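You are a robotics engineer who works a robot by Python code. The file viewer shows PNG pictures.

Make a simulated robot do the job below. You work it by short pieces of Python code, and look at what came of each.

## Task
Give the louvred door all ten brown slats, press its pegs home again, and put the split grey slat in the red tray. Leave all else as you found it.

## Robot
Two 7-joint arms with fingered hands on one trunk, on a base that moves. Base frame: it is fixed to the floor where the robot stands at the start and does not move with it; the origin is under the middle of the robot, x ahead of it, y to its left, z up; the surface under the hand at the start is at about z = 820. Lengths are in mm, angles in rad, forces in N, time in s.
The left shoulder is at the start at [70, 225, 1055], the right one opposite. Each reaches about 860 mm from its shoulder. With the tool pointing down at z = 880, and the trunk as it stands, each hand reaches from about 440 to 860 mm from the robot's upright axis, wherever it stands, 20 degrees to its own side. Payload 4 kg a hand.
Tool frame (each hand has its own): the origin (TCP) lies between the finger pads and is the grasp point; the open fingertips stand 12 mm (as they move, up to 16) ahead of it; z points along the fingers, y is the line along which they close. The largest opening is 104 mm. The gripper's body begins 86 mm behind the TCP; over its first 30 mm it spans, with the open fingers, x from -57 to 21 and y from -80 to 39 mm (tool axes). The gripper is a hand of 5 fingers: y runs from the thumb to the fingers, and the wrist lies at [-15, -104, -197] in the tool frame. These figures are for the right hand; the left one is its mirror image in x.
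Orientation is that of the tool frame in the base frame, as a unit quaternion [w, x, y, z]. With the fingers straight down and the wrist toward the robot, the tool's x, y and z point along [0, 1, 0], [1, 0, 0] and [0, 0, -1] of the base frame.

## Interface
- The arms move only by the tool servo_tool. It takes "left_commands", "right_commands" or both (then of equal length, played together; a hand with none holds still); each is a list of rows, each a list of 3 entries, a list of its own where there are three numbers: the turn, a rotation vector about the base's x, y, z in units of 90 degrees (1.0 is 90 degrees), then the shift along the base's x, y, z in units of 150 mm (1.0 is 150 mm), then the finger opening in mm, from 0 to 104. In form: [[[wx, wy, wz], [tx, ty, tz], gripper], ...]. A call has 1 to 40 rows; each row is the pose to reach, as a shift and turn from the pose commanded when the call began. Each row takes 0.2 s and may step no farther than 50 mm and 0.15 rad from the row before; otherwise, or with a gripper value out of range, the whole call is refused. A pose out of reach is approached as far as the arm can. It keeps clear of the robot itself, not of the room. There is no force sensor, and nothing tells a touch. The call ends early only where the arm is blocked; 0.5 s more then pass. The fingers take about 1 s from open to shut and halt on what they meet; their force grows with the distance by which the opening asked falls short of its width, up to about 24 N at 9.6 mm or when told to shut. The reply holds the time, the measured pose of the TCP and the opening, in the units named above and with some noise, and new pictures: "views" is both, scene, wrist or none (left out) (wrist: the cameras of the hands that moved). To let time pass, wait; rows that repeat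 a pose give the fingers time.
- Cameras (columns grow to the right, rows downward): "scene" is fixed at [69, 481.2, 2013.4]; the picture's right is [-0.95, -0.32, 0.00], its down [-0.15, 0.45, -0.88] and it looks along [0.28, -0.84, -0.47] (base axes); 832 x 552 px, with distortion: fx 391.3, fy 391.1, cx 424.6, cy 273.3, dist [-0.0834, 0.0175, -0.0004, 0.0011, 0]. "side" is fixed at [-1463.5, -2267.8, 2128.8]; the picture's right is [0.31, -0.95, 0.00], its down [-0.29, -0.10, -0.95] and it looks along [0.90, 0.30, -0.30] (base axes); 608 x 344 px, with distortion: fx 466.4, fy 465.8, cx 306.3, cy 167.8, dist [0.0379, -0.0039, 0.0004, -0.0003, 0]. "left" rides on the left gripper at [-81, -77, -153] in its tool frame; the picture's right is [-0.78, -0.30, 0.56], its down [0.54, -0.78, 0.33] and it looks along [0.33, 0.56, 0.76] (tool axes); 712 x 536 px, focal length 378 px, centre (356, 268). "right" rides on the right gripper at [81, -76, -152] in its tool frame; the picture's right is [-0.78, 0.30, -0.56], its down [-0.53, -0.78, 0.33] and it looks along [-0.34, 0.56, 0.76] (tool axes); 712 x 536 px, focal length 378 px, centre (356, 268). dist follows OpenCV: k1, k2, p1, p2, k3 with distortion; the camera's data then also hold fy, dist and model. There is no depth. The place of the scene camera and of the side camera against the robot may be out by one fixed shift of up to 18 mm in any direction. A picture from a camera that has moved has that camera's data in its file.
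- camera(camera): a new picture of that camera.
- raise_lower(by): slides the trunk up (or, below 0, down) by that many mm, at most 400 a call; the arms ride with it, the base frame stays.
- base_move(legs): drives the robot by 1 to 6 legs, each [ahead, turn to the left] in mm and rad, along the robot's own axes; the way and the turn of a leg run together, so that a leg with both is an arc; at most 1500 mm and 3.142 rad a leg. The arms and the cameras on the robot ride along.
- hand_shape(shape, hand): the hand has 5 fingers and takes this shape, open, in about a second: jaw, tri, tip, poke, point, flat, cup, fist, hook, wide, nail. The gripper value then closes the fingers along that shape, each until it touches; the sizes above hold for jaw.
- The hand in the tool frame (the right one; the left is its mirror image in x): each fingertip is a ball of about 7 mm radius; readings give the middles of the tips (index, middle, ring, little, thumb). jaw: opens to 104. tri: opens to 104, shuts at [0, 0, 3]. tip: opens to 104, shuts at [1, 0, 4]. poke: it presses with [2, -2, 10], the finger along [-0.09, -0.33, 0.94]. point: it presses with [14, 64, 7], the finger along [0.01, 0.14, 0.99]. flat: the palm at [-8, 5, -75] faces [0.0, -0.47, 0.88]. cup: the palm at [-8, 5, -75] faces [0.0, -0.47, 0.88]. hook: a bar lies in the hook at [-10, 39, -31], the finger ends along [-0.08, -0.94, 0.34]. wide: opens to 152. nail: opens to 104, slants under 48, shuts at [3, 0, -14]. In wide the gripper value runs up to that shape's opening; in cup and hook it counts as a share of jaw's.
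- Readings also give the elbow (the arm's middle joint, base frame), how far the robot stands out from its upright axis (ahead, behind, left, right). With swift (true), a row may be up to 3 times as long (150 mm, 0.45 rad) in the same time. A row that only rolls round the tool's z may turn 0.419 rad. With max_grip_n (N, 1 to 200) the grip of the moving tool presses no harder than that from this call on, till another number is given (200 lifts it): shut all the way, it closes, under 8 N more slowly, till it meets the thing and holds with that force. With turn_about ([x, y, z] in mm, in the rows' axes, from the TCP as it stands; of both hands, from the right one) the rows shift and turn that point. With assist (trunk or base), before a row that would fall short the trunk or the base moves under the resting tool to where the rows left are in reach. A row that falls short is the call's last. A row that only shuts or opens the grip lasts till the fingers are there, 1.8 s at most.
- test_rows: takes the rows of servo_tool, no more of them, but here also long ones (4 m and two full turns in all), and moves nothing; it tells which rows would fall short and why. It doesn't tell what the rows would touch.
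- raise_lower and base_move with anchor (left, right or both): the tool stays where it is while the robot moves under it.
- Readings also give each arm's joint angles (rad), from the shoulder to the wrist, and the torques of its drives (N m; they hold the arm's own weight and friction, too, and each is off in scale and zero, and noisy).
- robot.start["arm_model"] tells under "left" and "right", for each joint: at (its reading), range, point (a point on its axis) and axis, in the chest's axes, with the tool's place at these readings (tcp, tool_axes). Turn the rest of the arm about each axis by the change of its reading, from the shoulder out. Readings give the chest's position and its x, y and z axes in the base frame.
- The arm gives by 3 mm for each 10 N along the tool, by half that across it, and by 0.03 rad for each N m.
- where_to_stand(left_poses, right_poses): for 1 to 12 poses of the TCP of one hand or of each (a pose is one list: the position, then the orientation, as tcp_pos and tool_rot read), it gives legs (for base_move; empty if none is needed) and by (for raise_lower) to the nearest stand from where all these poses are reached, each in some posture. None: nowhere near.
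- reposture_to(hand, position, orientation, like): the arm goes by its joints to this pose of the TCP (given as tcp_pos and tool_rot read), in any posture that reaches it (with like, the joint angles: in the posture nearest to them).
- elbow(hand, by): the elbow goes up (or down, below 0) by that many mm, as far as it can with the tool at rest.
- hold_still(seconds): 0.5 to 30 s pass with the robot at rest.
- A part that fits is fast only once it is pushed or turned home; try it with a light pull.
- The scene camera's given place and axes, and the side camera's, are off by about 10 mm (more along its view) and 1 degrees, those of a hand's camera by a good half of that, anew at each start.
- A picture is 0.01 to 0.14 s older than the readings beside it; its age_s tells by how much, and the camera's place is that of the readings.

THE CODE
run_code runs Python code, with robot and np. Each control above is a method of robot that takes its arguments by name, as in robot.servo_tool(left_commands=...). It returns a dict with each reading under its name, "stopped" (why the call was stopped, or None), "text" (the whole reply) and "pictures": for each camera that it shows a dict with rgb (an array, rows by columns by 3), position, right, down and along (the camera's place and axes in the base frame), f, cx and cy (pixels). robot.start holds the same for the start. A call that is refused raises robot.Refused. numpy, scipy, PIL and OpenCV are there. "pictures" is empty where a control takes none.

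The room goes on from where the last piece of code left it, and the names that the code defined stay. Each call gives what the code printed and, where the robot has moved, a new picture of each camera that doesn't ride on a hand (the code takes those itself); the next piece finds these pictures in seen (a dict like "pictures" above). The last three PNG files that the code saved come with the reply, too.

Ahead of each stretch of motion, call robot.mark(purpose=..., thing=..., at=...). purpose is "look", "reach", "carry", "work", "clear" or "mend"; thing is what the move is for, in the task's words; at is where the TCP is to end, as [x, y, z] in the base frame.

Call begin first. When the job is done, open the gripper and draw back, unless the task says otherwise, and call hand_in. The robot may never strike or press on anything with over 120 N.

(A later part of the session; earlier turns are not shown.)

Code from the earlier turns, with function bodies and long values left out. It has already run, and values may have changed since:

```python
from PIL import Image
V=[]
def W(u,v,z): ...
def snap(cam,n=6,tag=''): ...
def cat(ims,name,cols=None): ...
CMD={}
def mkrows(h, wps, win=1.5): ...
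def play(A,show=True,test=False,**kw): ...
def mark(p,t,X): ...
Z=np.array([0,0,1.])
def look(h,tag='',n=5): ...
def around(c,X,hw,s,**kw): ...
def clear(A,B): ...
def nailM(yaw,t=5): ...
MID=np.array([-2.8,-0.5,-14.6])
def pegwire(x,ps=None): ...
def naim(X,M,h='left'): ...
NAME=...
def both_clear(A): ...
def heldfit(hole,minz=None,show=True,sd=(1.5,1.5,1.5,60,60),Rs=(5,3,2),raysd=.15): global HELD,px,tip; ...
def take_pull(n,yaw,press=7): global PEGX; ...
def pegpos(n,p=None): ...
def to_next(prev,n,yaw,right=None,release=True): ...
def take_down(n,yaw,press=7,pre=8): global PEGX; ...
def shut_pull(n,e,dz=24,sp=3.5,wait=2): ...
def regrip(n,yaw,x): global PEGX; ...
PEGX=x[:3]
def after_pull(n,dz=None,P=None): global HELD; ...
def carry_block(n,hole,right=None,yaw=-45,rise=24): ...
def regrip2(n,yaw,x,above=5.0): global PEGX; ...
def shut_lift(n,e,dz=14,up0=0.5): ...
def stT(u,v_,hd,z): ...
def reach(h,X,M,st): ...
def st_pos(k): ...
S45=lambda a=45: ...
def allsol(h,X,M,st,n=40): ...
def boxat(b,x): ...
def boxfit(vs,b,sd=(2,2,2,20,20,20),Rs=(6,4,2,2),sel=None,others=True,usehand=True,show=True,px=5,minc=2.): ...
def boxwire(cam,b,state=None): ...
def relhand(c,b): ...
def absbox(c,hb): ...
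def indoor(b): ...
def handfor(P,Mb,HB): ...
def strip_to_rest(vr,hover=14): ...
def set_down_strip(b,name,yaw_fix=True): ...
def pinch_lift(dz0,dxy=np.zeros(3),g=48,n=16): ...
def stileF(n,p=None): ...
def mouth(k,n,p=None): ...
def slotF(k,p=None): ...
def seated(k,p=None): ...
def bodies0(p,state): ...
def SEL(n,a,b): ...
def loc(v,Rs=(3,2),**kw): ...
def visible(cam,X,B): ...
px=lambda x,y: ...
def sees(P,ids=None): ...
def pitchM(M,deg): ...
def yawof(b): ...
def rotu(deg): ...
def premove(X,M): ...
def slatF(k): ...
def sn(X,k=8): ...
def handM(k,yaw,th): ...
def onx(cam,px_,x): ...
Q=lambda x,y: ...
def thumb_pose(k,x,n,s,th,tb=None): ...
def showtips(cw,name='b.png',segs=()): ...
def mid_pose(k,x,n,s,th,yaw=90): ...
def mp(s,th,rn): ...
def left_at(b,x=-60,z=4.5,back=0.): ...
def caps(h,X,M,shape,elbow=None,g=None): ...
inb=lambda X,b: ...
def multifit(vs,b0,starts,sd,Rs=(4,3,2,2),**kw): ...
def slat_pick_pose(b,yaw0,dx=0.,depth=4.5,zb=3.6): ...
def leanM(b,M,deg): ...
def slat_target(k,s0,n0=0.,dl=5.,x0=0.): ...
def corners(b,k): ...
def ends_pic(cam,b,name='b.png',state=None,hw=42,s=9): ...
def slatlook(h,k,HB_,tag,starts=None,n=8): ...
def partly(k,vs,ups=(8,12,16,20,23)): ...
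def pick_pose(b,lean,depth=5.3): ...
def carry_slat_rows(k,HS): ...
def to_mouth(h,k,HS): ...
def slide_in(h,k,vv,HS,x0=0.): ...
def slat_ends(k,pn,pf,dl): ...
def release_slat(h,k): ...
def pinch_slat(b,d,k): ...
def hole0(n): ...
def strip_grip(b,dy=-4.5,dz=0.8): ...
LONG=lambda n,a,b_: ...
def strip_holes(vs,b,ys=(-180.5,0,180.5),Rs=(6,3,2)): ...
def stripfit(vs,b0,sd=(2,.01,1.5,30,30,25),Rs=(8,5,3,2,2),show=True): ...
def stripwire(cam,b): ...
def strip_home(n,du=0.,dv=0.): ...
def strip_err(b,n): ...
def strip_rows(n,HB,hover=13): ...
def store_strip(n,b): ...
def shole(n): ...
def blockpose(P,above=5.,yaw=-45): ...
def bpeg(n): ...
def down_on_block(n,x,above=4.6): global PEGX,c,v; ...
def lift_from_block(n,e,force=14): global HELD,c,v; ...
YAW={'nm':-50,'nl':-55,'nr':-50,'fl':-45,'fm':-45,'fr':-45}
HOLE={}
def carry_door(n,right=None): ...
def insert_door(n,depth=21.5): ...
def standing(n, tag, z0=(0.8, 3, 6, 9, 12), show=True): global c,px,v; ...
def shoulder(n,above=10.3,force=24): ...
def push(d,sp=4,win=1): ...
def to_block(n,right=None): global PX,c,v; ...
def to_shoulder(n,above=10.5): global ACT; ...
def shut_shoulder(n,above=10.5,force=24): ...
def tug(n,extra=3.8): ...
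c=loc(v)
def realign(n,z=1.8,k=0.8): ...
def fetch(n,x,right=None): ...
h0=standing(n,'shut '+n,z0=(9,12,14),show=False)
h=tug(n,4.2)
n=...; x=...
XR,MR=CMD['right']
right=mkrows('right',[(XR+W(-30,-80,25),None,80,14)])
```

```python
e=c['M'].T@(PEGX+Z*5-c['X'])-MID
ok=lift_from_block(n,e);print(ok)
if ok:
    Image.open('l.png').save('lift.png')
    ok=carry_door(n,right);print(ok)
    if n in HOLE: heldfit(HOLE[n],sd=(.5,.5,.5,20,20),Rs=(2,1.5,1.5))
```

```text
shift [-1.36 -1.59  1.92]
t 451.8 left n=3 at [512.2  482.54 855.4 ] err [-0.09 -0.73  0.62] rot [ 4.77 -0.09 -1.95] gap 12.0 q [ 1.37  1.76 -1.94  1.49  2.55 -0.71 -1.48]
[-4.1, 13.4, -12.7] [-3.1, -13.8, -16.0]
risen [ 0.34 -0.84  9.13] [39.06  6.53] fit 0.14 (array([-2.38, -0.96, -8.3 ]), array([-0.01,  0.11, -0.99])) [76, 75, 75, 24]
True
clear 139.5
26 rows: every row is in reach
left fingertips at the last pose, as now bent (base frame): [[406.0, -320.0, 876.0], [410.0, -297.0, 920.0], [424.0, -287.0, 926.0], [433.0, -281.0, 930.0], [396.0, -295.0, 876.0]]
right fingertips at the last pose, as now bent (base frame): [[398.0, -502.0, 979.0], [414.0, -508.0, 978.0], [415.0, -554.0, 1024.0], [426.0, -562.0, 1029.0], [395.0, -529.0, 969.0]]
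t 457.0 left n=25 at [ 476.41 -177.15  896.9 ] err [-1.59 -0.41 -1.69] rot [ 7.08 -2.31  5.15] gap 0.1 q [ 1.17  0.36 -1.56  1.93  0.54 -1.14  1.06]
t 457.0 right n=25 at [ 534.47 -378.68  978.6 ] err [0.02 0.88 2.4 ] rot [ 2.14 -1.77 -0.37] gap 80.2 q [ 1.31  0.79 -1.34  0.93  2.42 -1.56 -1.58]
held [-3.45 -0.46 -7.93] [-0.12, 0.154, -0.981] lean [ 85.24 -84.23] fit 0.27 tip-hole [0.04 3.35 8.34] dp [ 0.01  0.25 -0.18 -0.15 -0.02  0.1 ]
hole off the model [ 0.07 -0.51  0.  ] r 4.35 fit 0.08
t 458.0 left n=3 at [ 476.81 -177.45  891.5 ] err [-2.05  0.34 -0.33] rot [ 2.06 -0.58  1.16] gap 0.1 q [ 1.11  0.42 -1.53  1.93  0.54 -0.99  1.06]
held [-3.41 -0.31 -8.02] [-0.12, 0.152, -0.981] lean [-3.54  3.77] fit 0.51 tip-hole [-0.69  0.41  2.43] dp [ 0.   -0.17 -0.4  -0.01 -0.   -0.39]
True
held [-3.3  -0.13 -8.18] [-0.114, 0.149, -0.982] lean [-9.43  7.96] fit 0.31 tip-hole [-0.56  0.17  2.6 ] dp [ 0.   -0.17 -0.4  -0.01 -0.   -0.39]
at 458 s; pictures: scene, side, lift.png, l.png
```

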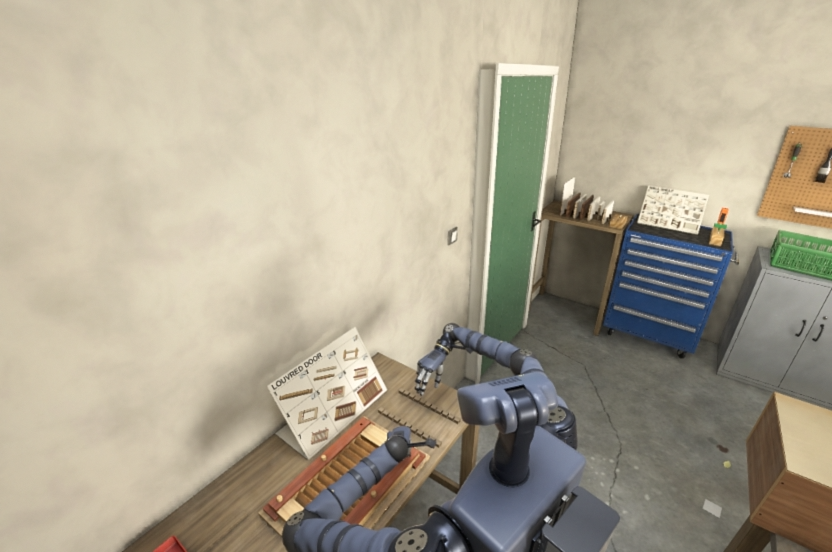

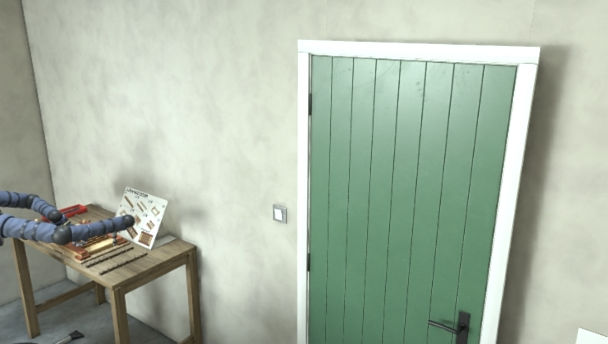

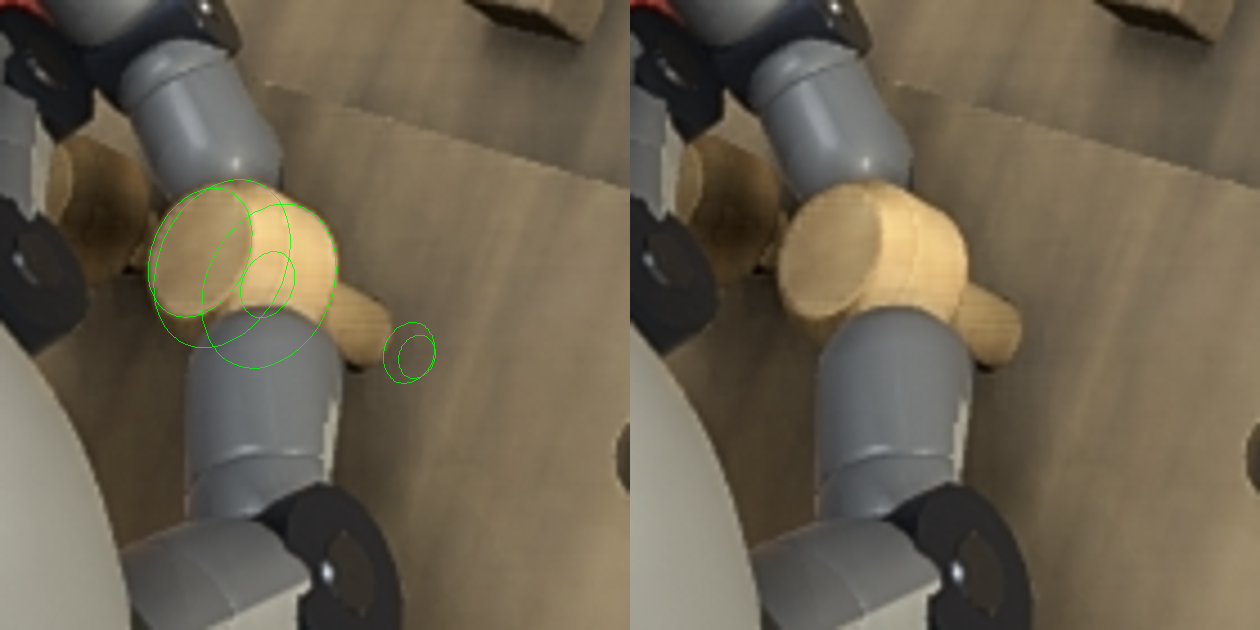

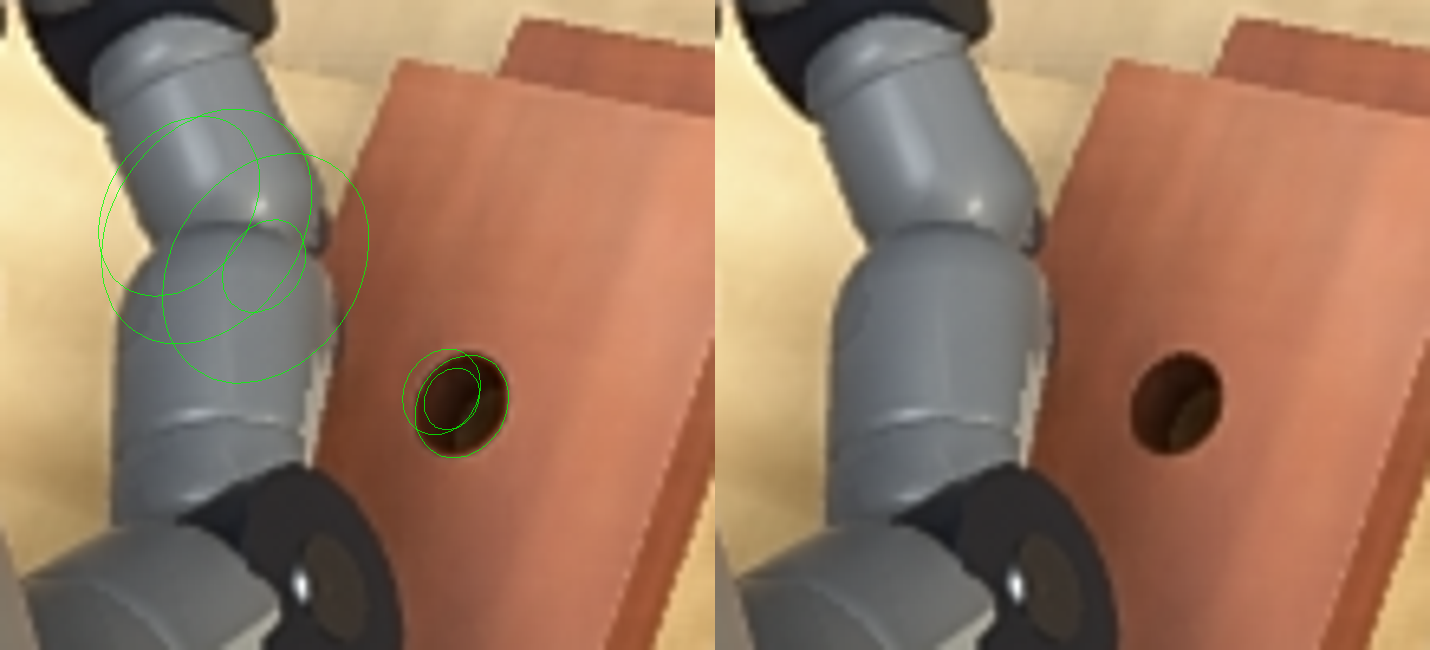

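```python
vl=look('left','lost',6);vr=look('right','lost',6);vs=snap('scene',8,'lost');vd=snap('side',8,'lost')
Image.fromarray(vl['rgb']).resize((1424,1072),Image.BICUBIC).save('a.png')
Image.fromarray(vr['rgb']).resize((1424,1072),Image.BICUBIC).save('b.png')
cat([Image.fromarray(vs['rgb']).crop((110,380,460,552)).resize((1050,516),Image.BICUBIC),Image.fromarray(vd['rgb']).crop((0,180,200,344)).resize((800,656),Image.BICUBIC)],'c.png')
```

```text
at 458 s; pictures: a.png, b.png
```

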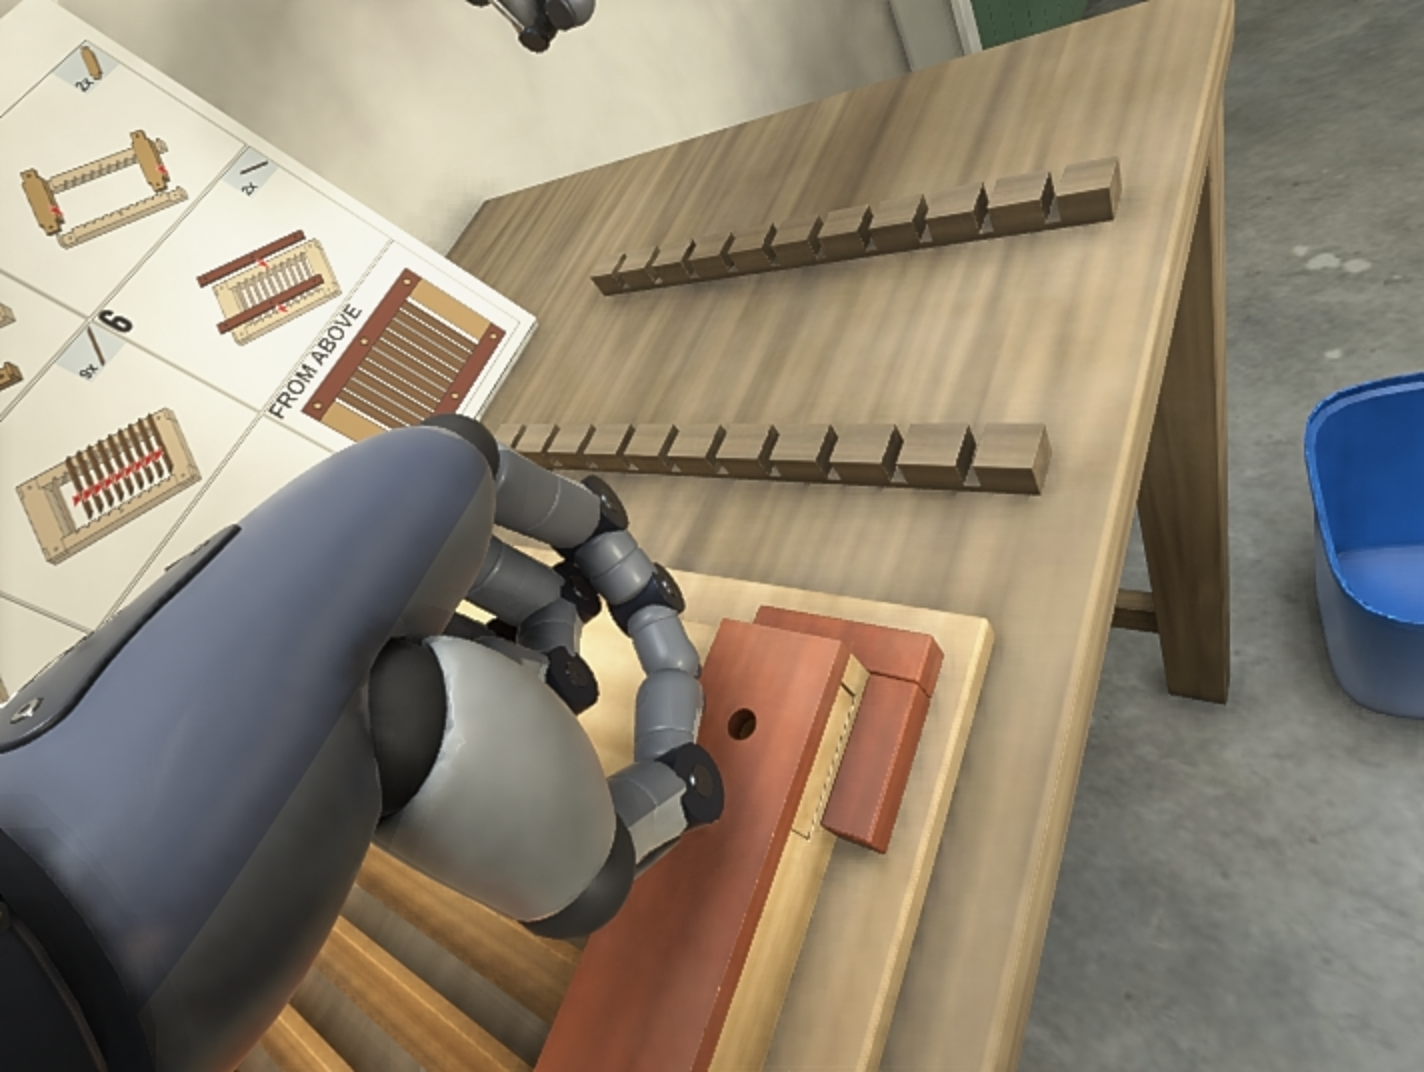

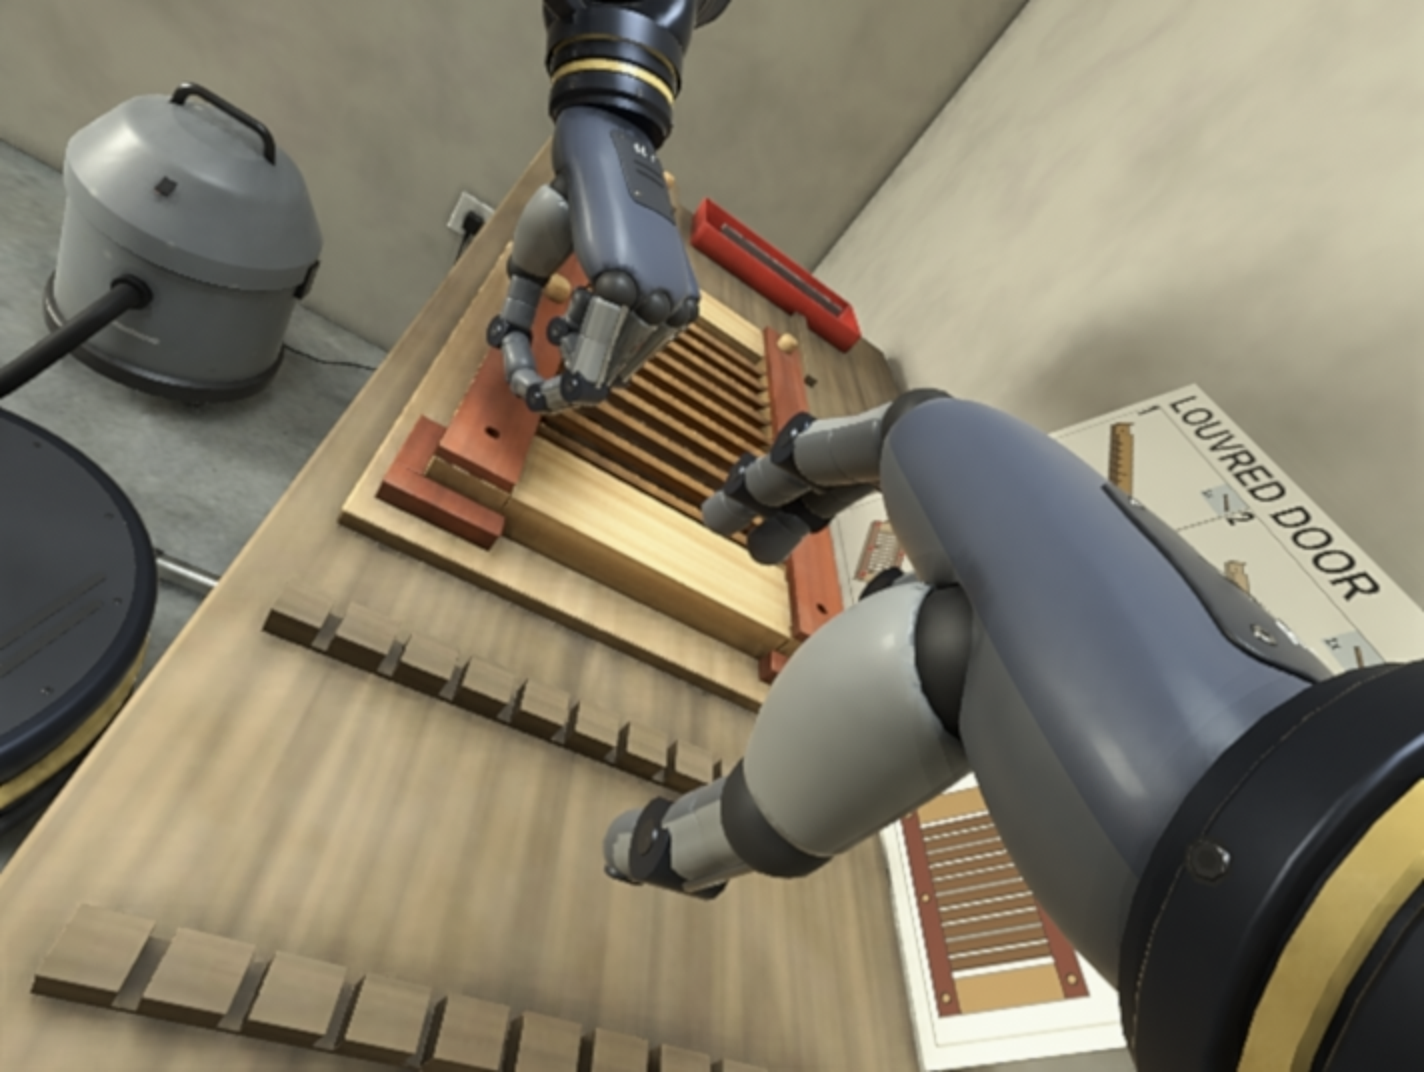

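```python
cr=loc(vr)
segs=pegwire(np.r_[bpeg('nr')+Z*1,0,0])[:3]+pegwire(np.r_[bpeg('fr')+Z*1,0,0])[:3]
cat([around(cr,bpeg('nr'),36,11,segs=segs),around(cr,bpeg('nr'),36,11)],'a.png')
Image.fromarray(vs['rgb']).crop((110,380,460,552)).resize((1400,688),Image.BICUBIC).save('b.png')
Image.fromarray(vd['rgb']).crop((0,180,200,344)).resize((1200,984),Image.BICUBIC).save('c.png')
```

```text
231 right lost (479, 0.25) [ 0.17  0.06 -0.07 -0.08 -0.28  0.07]
at 458 s; pictures: a.png, b.png, c.png
```

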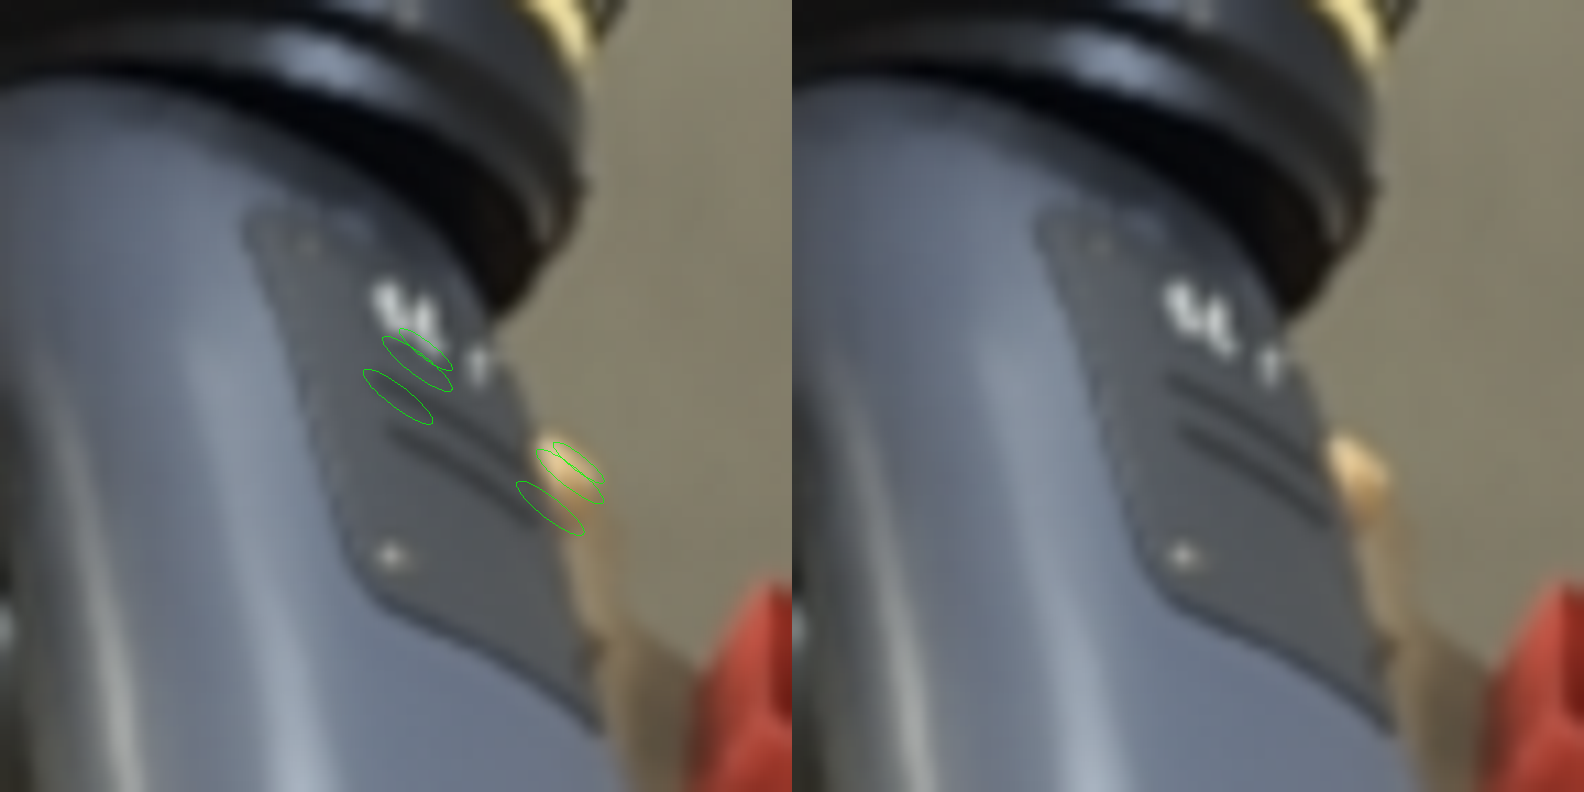

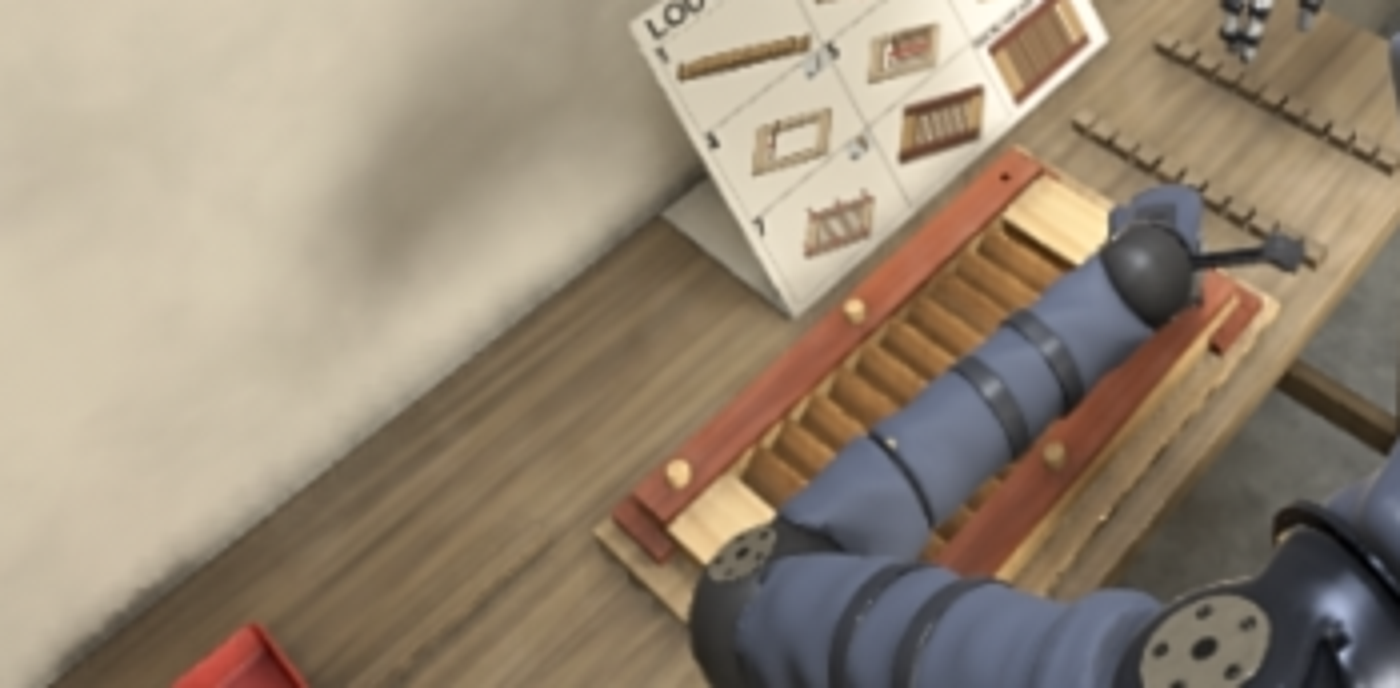

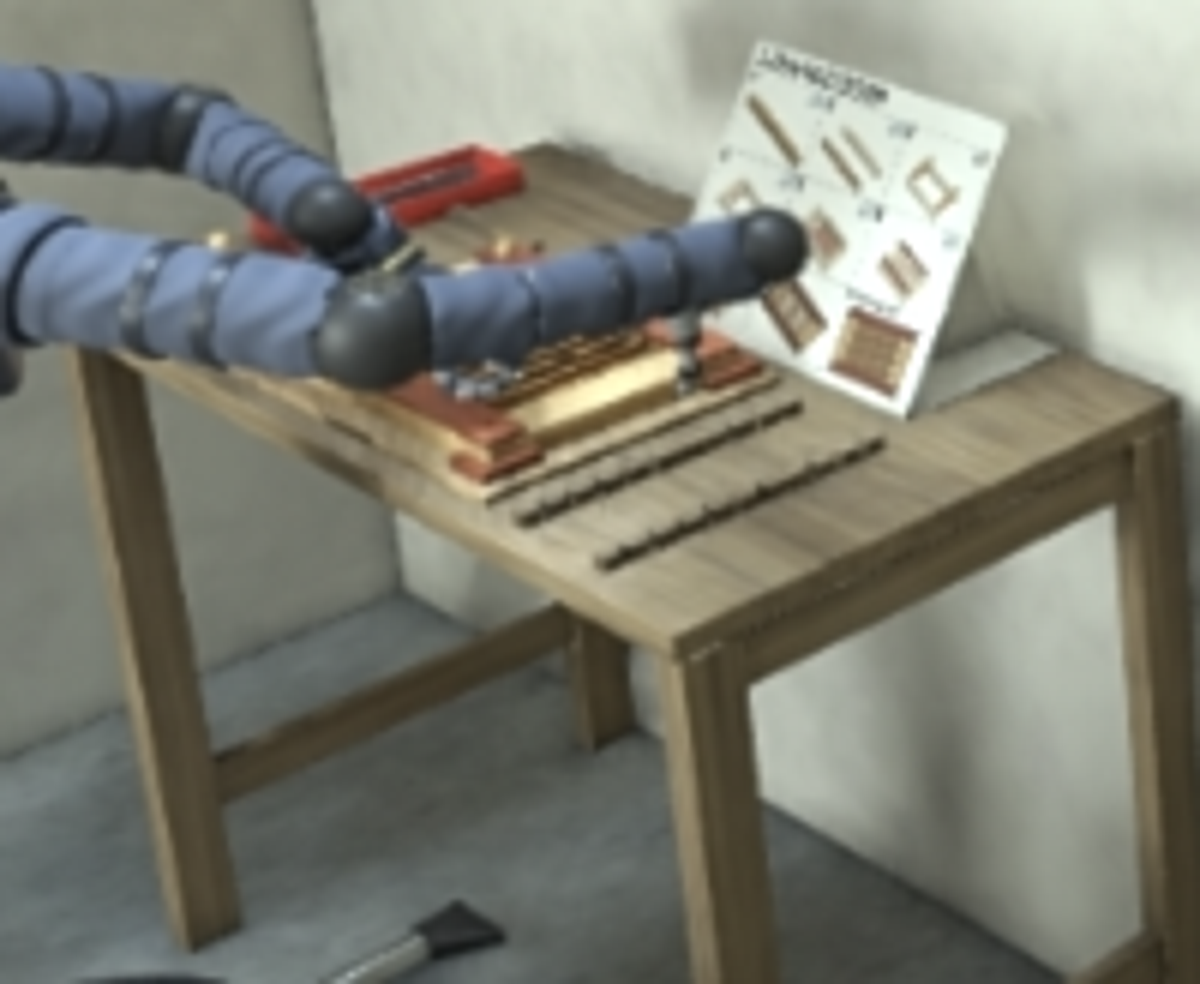

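```python
X,M=naim(*blockpose(bpeg(n)));X=X+Z*45;X0=CMD['left'][0];d=X-X0;d[2]=0;d/=np.linalg.norm(d)
mark('mend',NAME[n],X)
A={'left':mkrows('left',[(X0+Z*18,None,8,18),(np.r_[(X0+d*45)[:2],922],None,25,34),(np.r_[(X-d*40)[:2],915],M,25,44),(X,None,25,18)])}
r=play(A,test=True)
if 'every row' in r['text']:
    play(A);v=look('left','over block again');c=loc(v);vr=look('right','after loss')
    Image.fromarray(v['rgb']).resize((1424,1072),Image.BICUBIC).save('a.png');Image.fromarray(vr['rgb']).crop((150,50,500,350)).resize((1400,1200),Image.BICUBIC).save('b.png')
```

```text
20 rows: every row is in reach
left fingertips at the last pose, as now bent (base frame): [[629.0, 308.0, 899.0], [637.0, 323.0, 945.0], [650.0, 333.0, 951.0], [660.0, 341.0, 956.0], [626.0, 318.0, 900.0]]
t 462.3 left n=20 at [514.   484.86 886.3 ] err [ 0.12  0.59 -0.33] rot [-2.14 -0.87  1.65] gap 24.4 q [ 1.38  1.8  -1.85  1.52  2.46 -0.78 -1.38]

234 left over block again (416, 0.15) [-0.59 -0.2  -0.8   0.85  0.17  0.09]
at 462 s; pictures: scene, side, a.png, b.png
```

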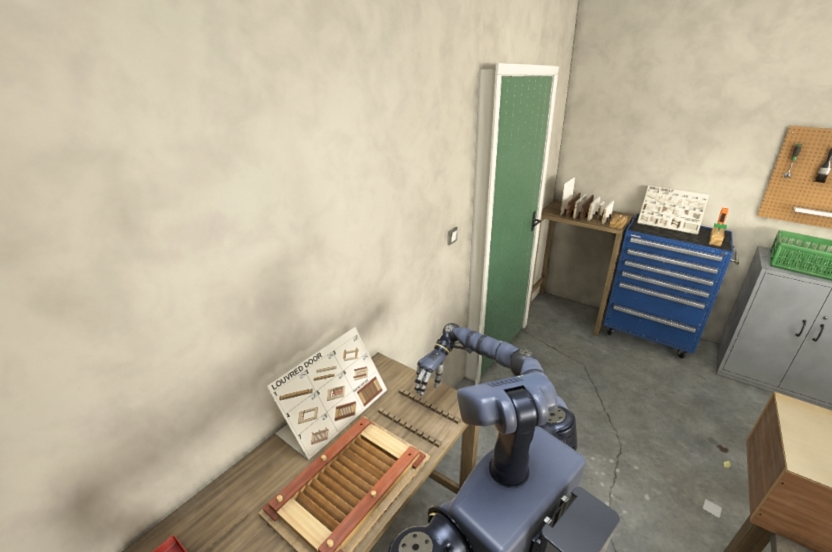

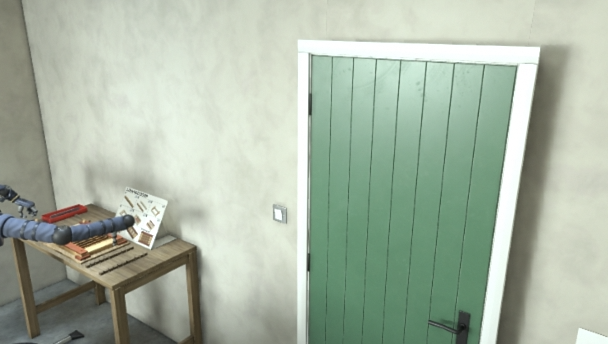

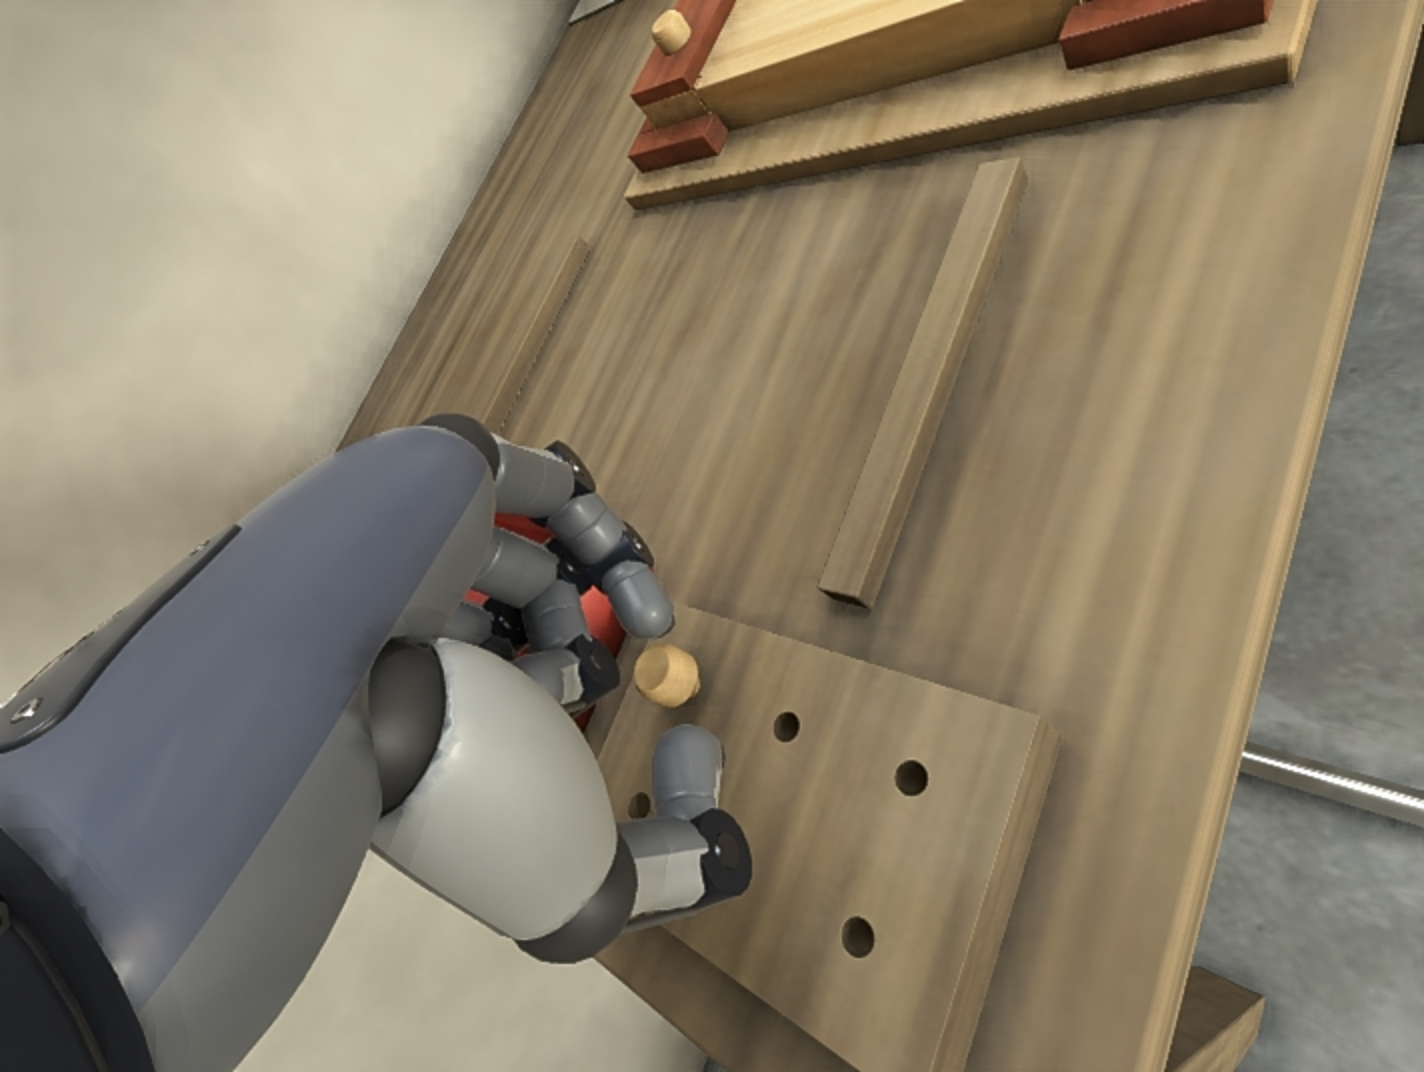

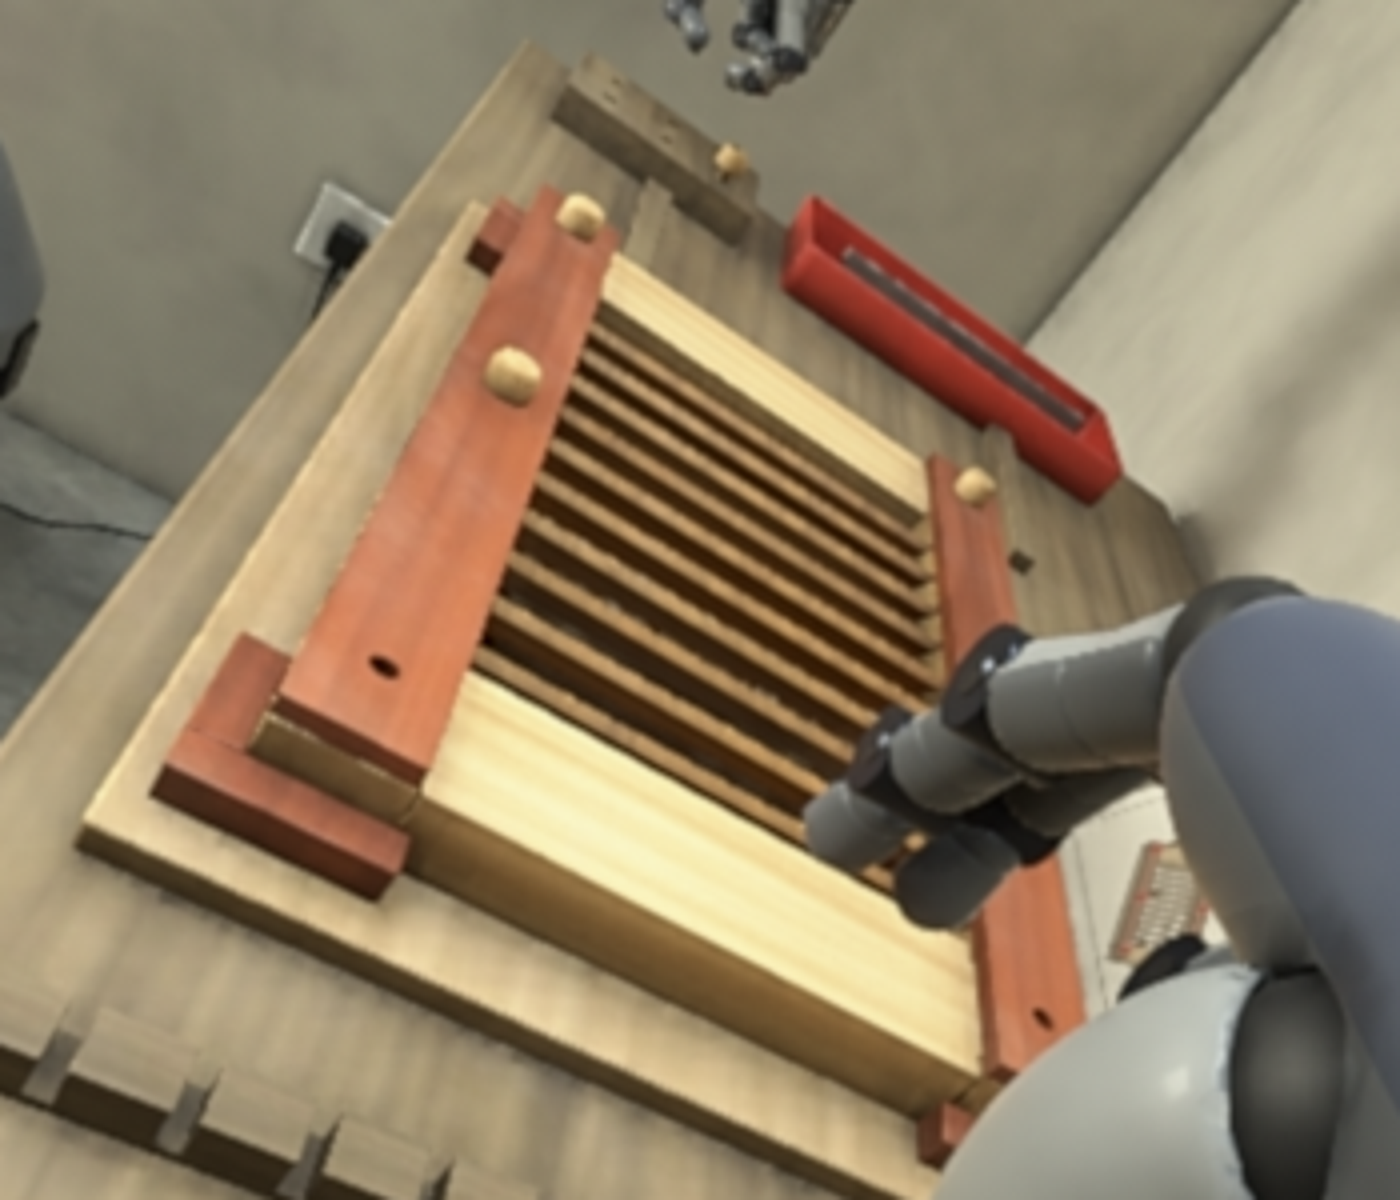

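```python
print([(w['id'],w['cam'],w['tag']) for w in V if w['cam'] in('scene','side')])
print([(w['id'],w['tag']) for w in V if w['cam']=='right'][-20:])
vs=snap('scene',16,'lost2');vd=snap('side',16,'lost2');vr=look('right','lost2',12)
Image.fromarray(vr['rgb']).resize((1780,1340),Image.BICUBIC).save('a.png')
Image.fromarray(vs['rgb']).crop((230,360,680,552)).resize((1800,768),Image.BICUBIC).save('b.png')
Image.fromarray(vd['rgb']).crop((0,180,260,344)).resize((1560,984),Image.BICUBIC).save('c.png')
```

```text
[(2, 'scene', 'start'), (3, 'side', 'start'), (8, 'scene', 'turned'), (232, 'scene', 'lost'), (233, 'side', 'lost')]
[(133, 'C free'), (139, 'see slat 4'), (141, 'see slat 4'), (149, 'see slat 1'), (151, 'see slat 1'), (153, 'ten slats'), (155, 'after base'), (159, 'see fs'), (161, 'see fs'), (164, 'see fs'), (169, 'see ns'), (171, 'see ns'), (173, 'see ns'), (176, 'see ns'), (184, 'nm from right'), (186, 'nm from right'), (189, 'nm from right'), (191, 'nm from right'), (231, 'lost'), (235, 'after loss')]
at 462 s; pictures: a.png, b.png, c.png
```

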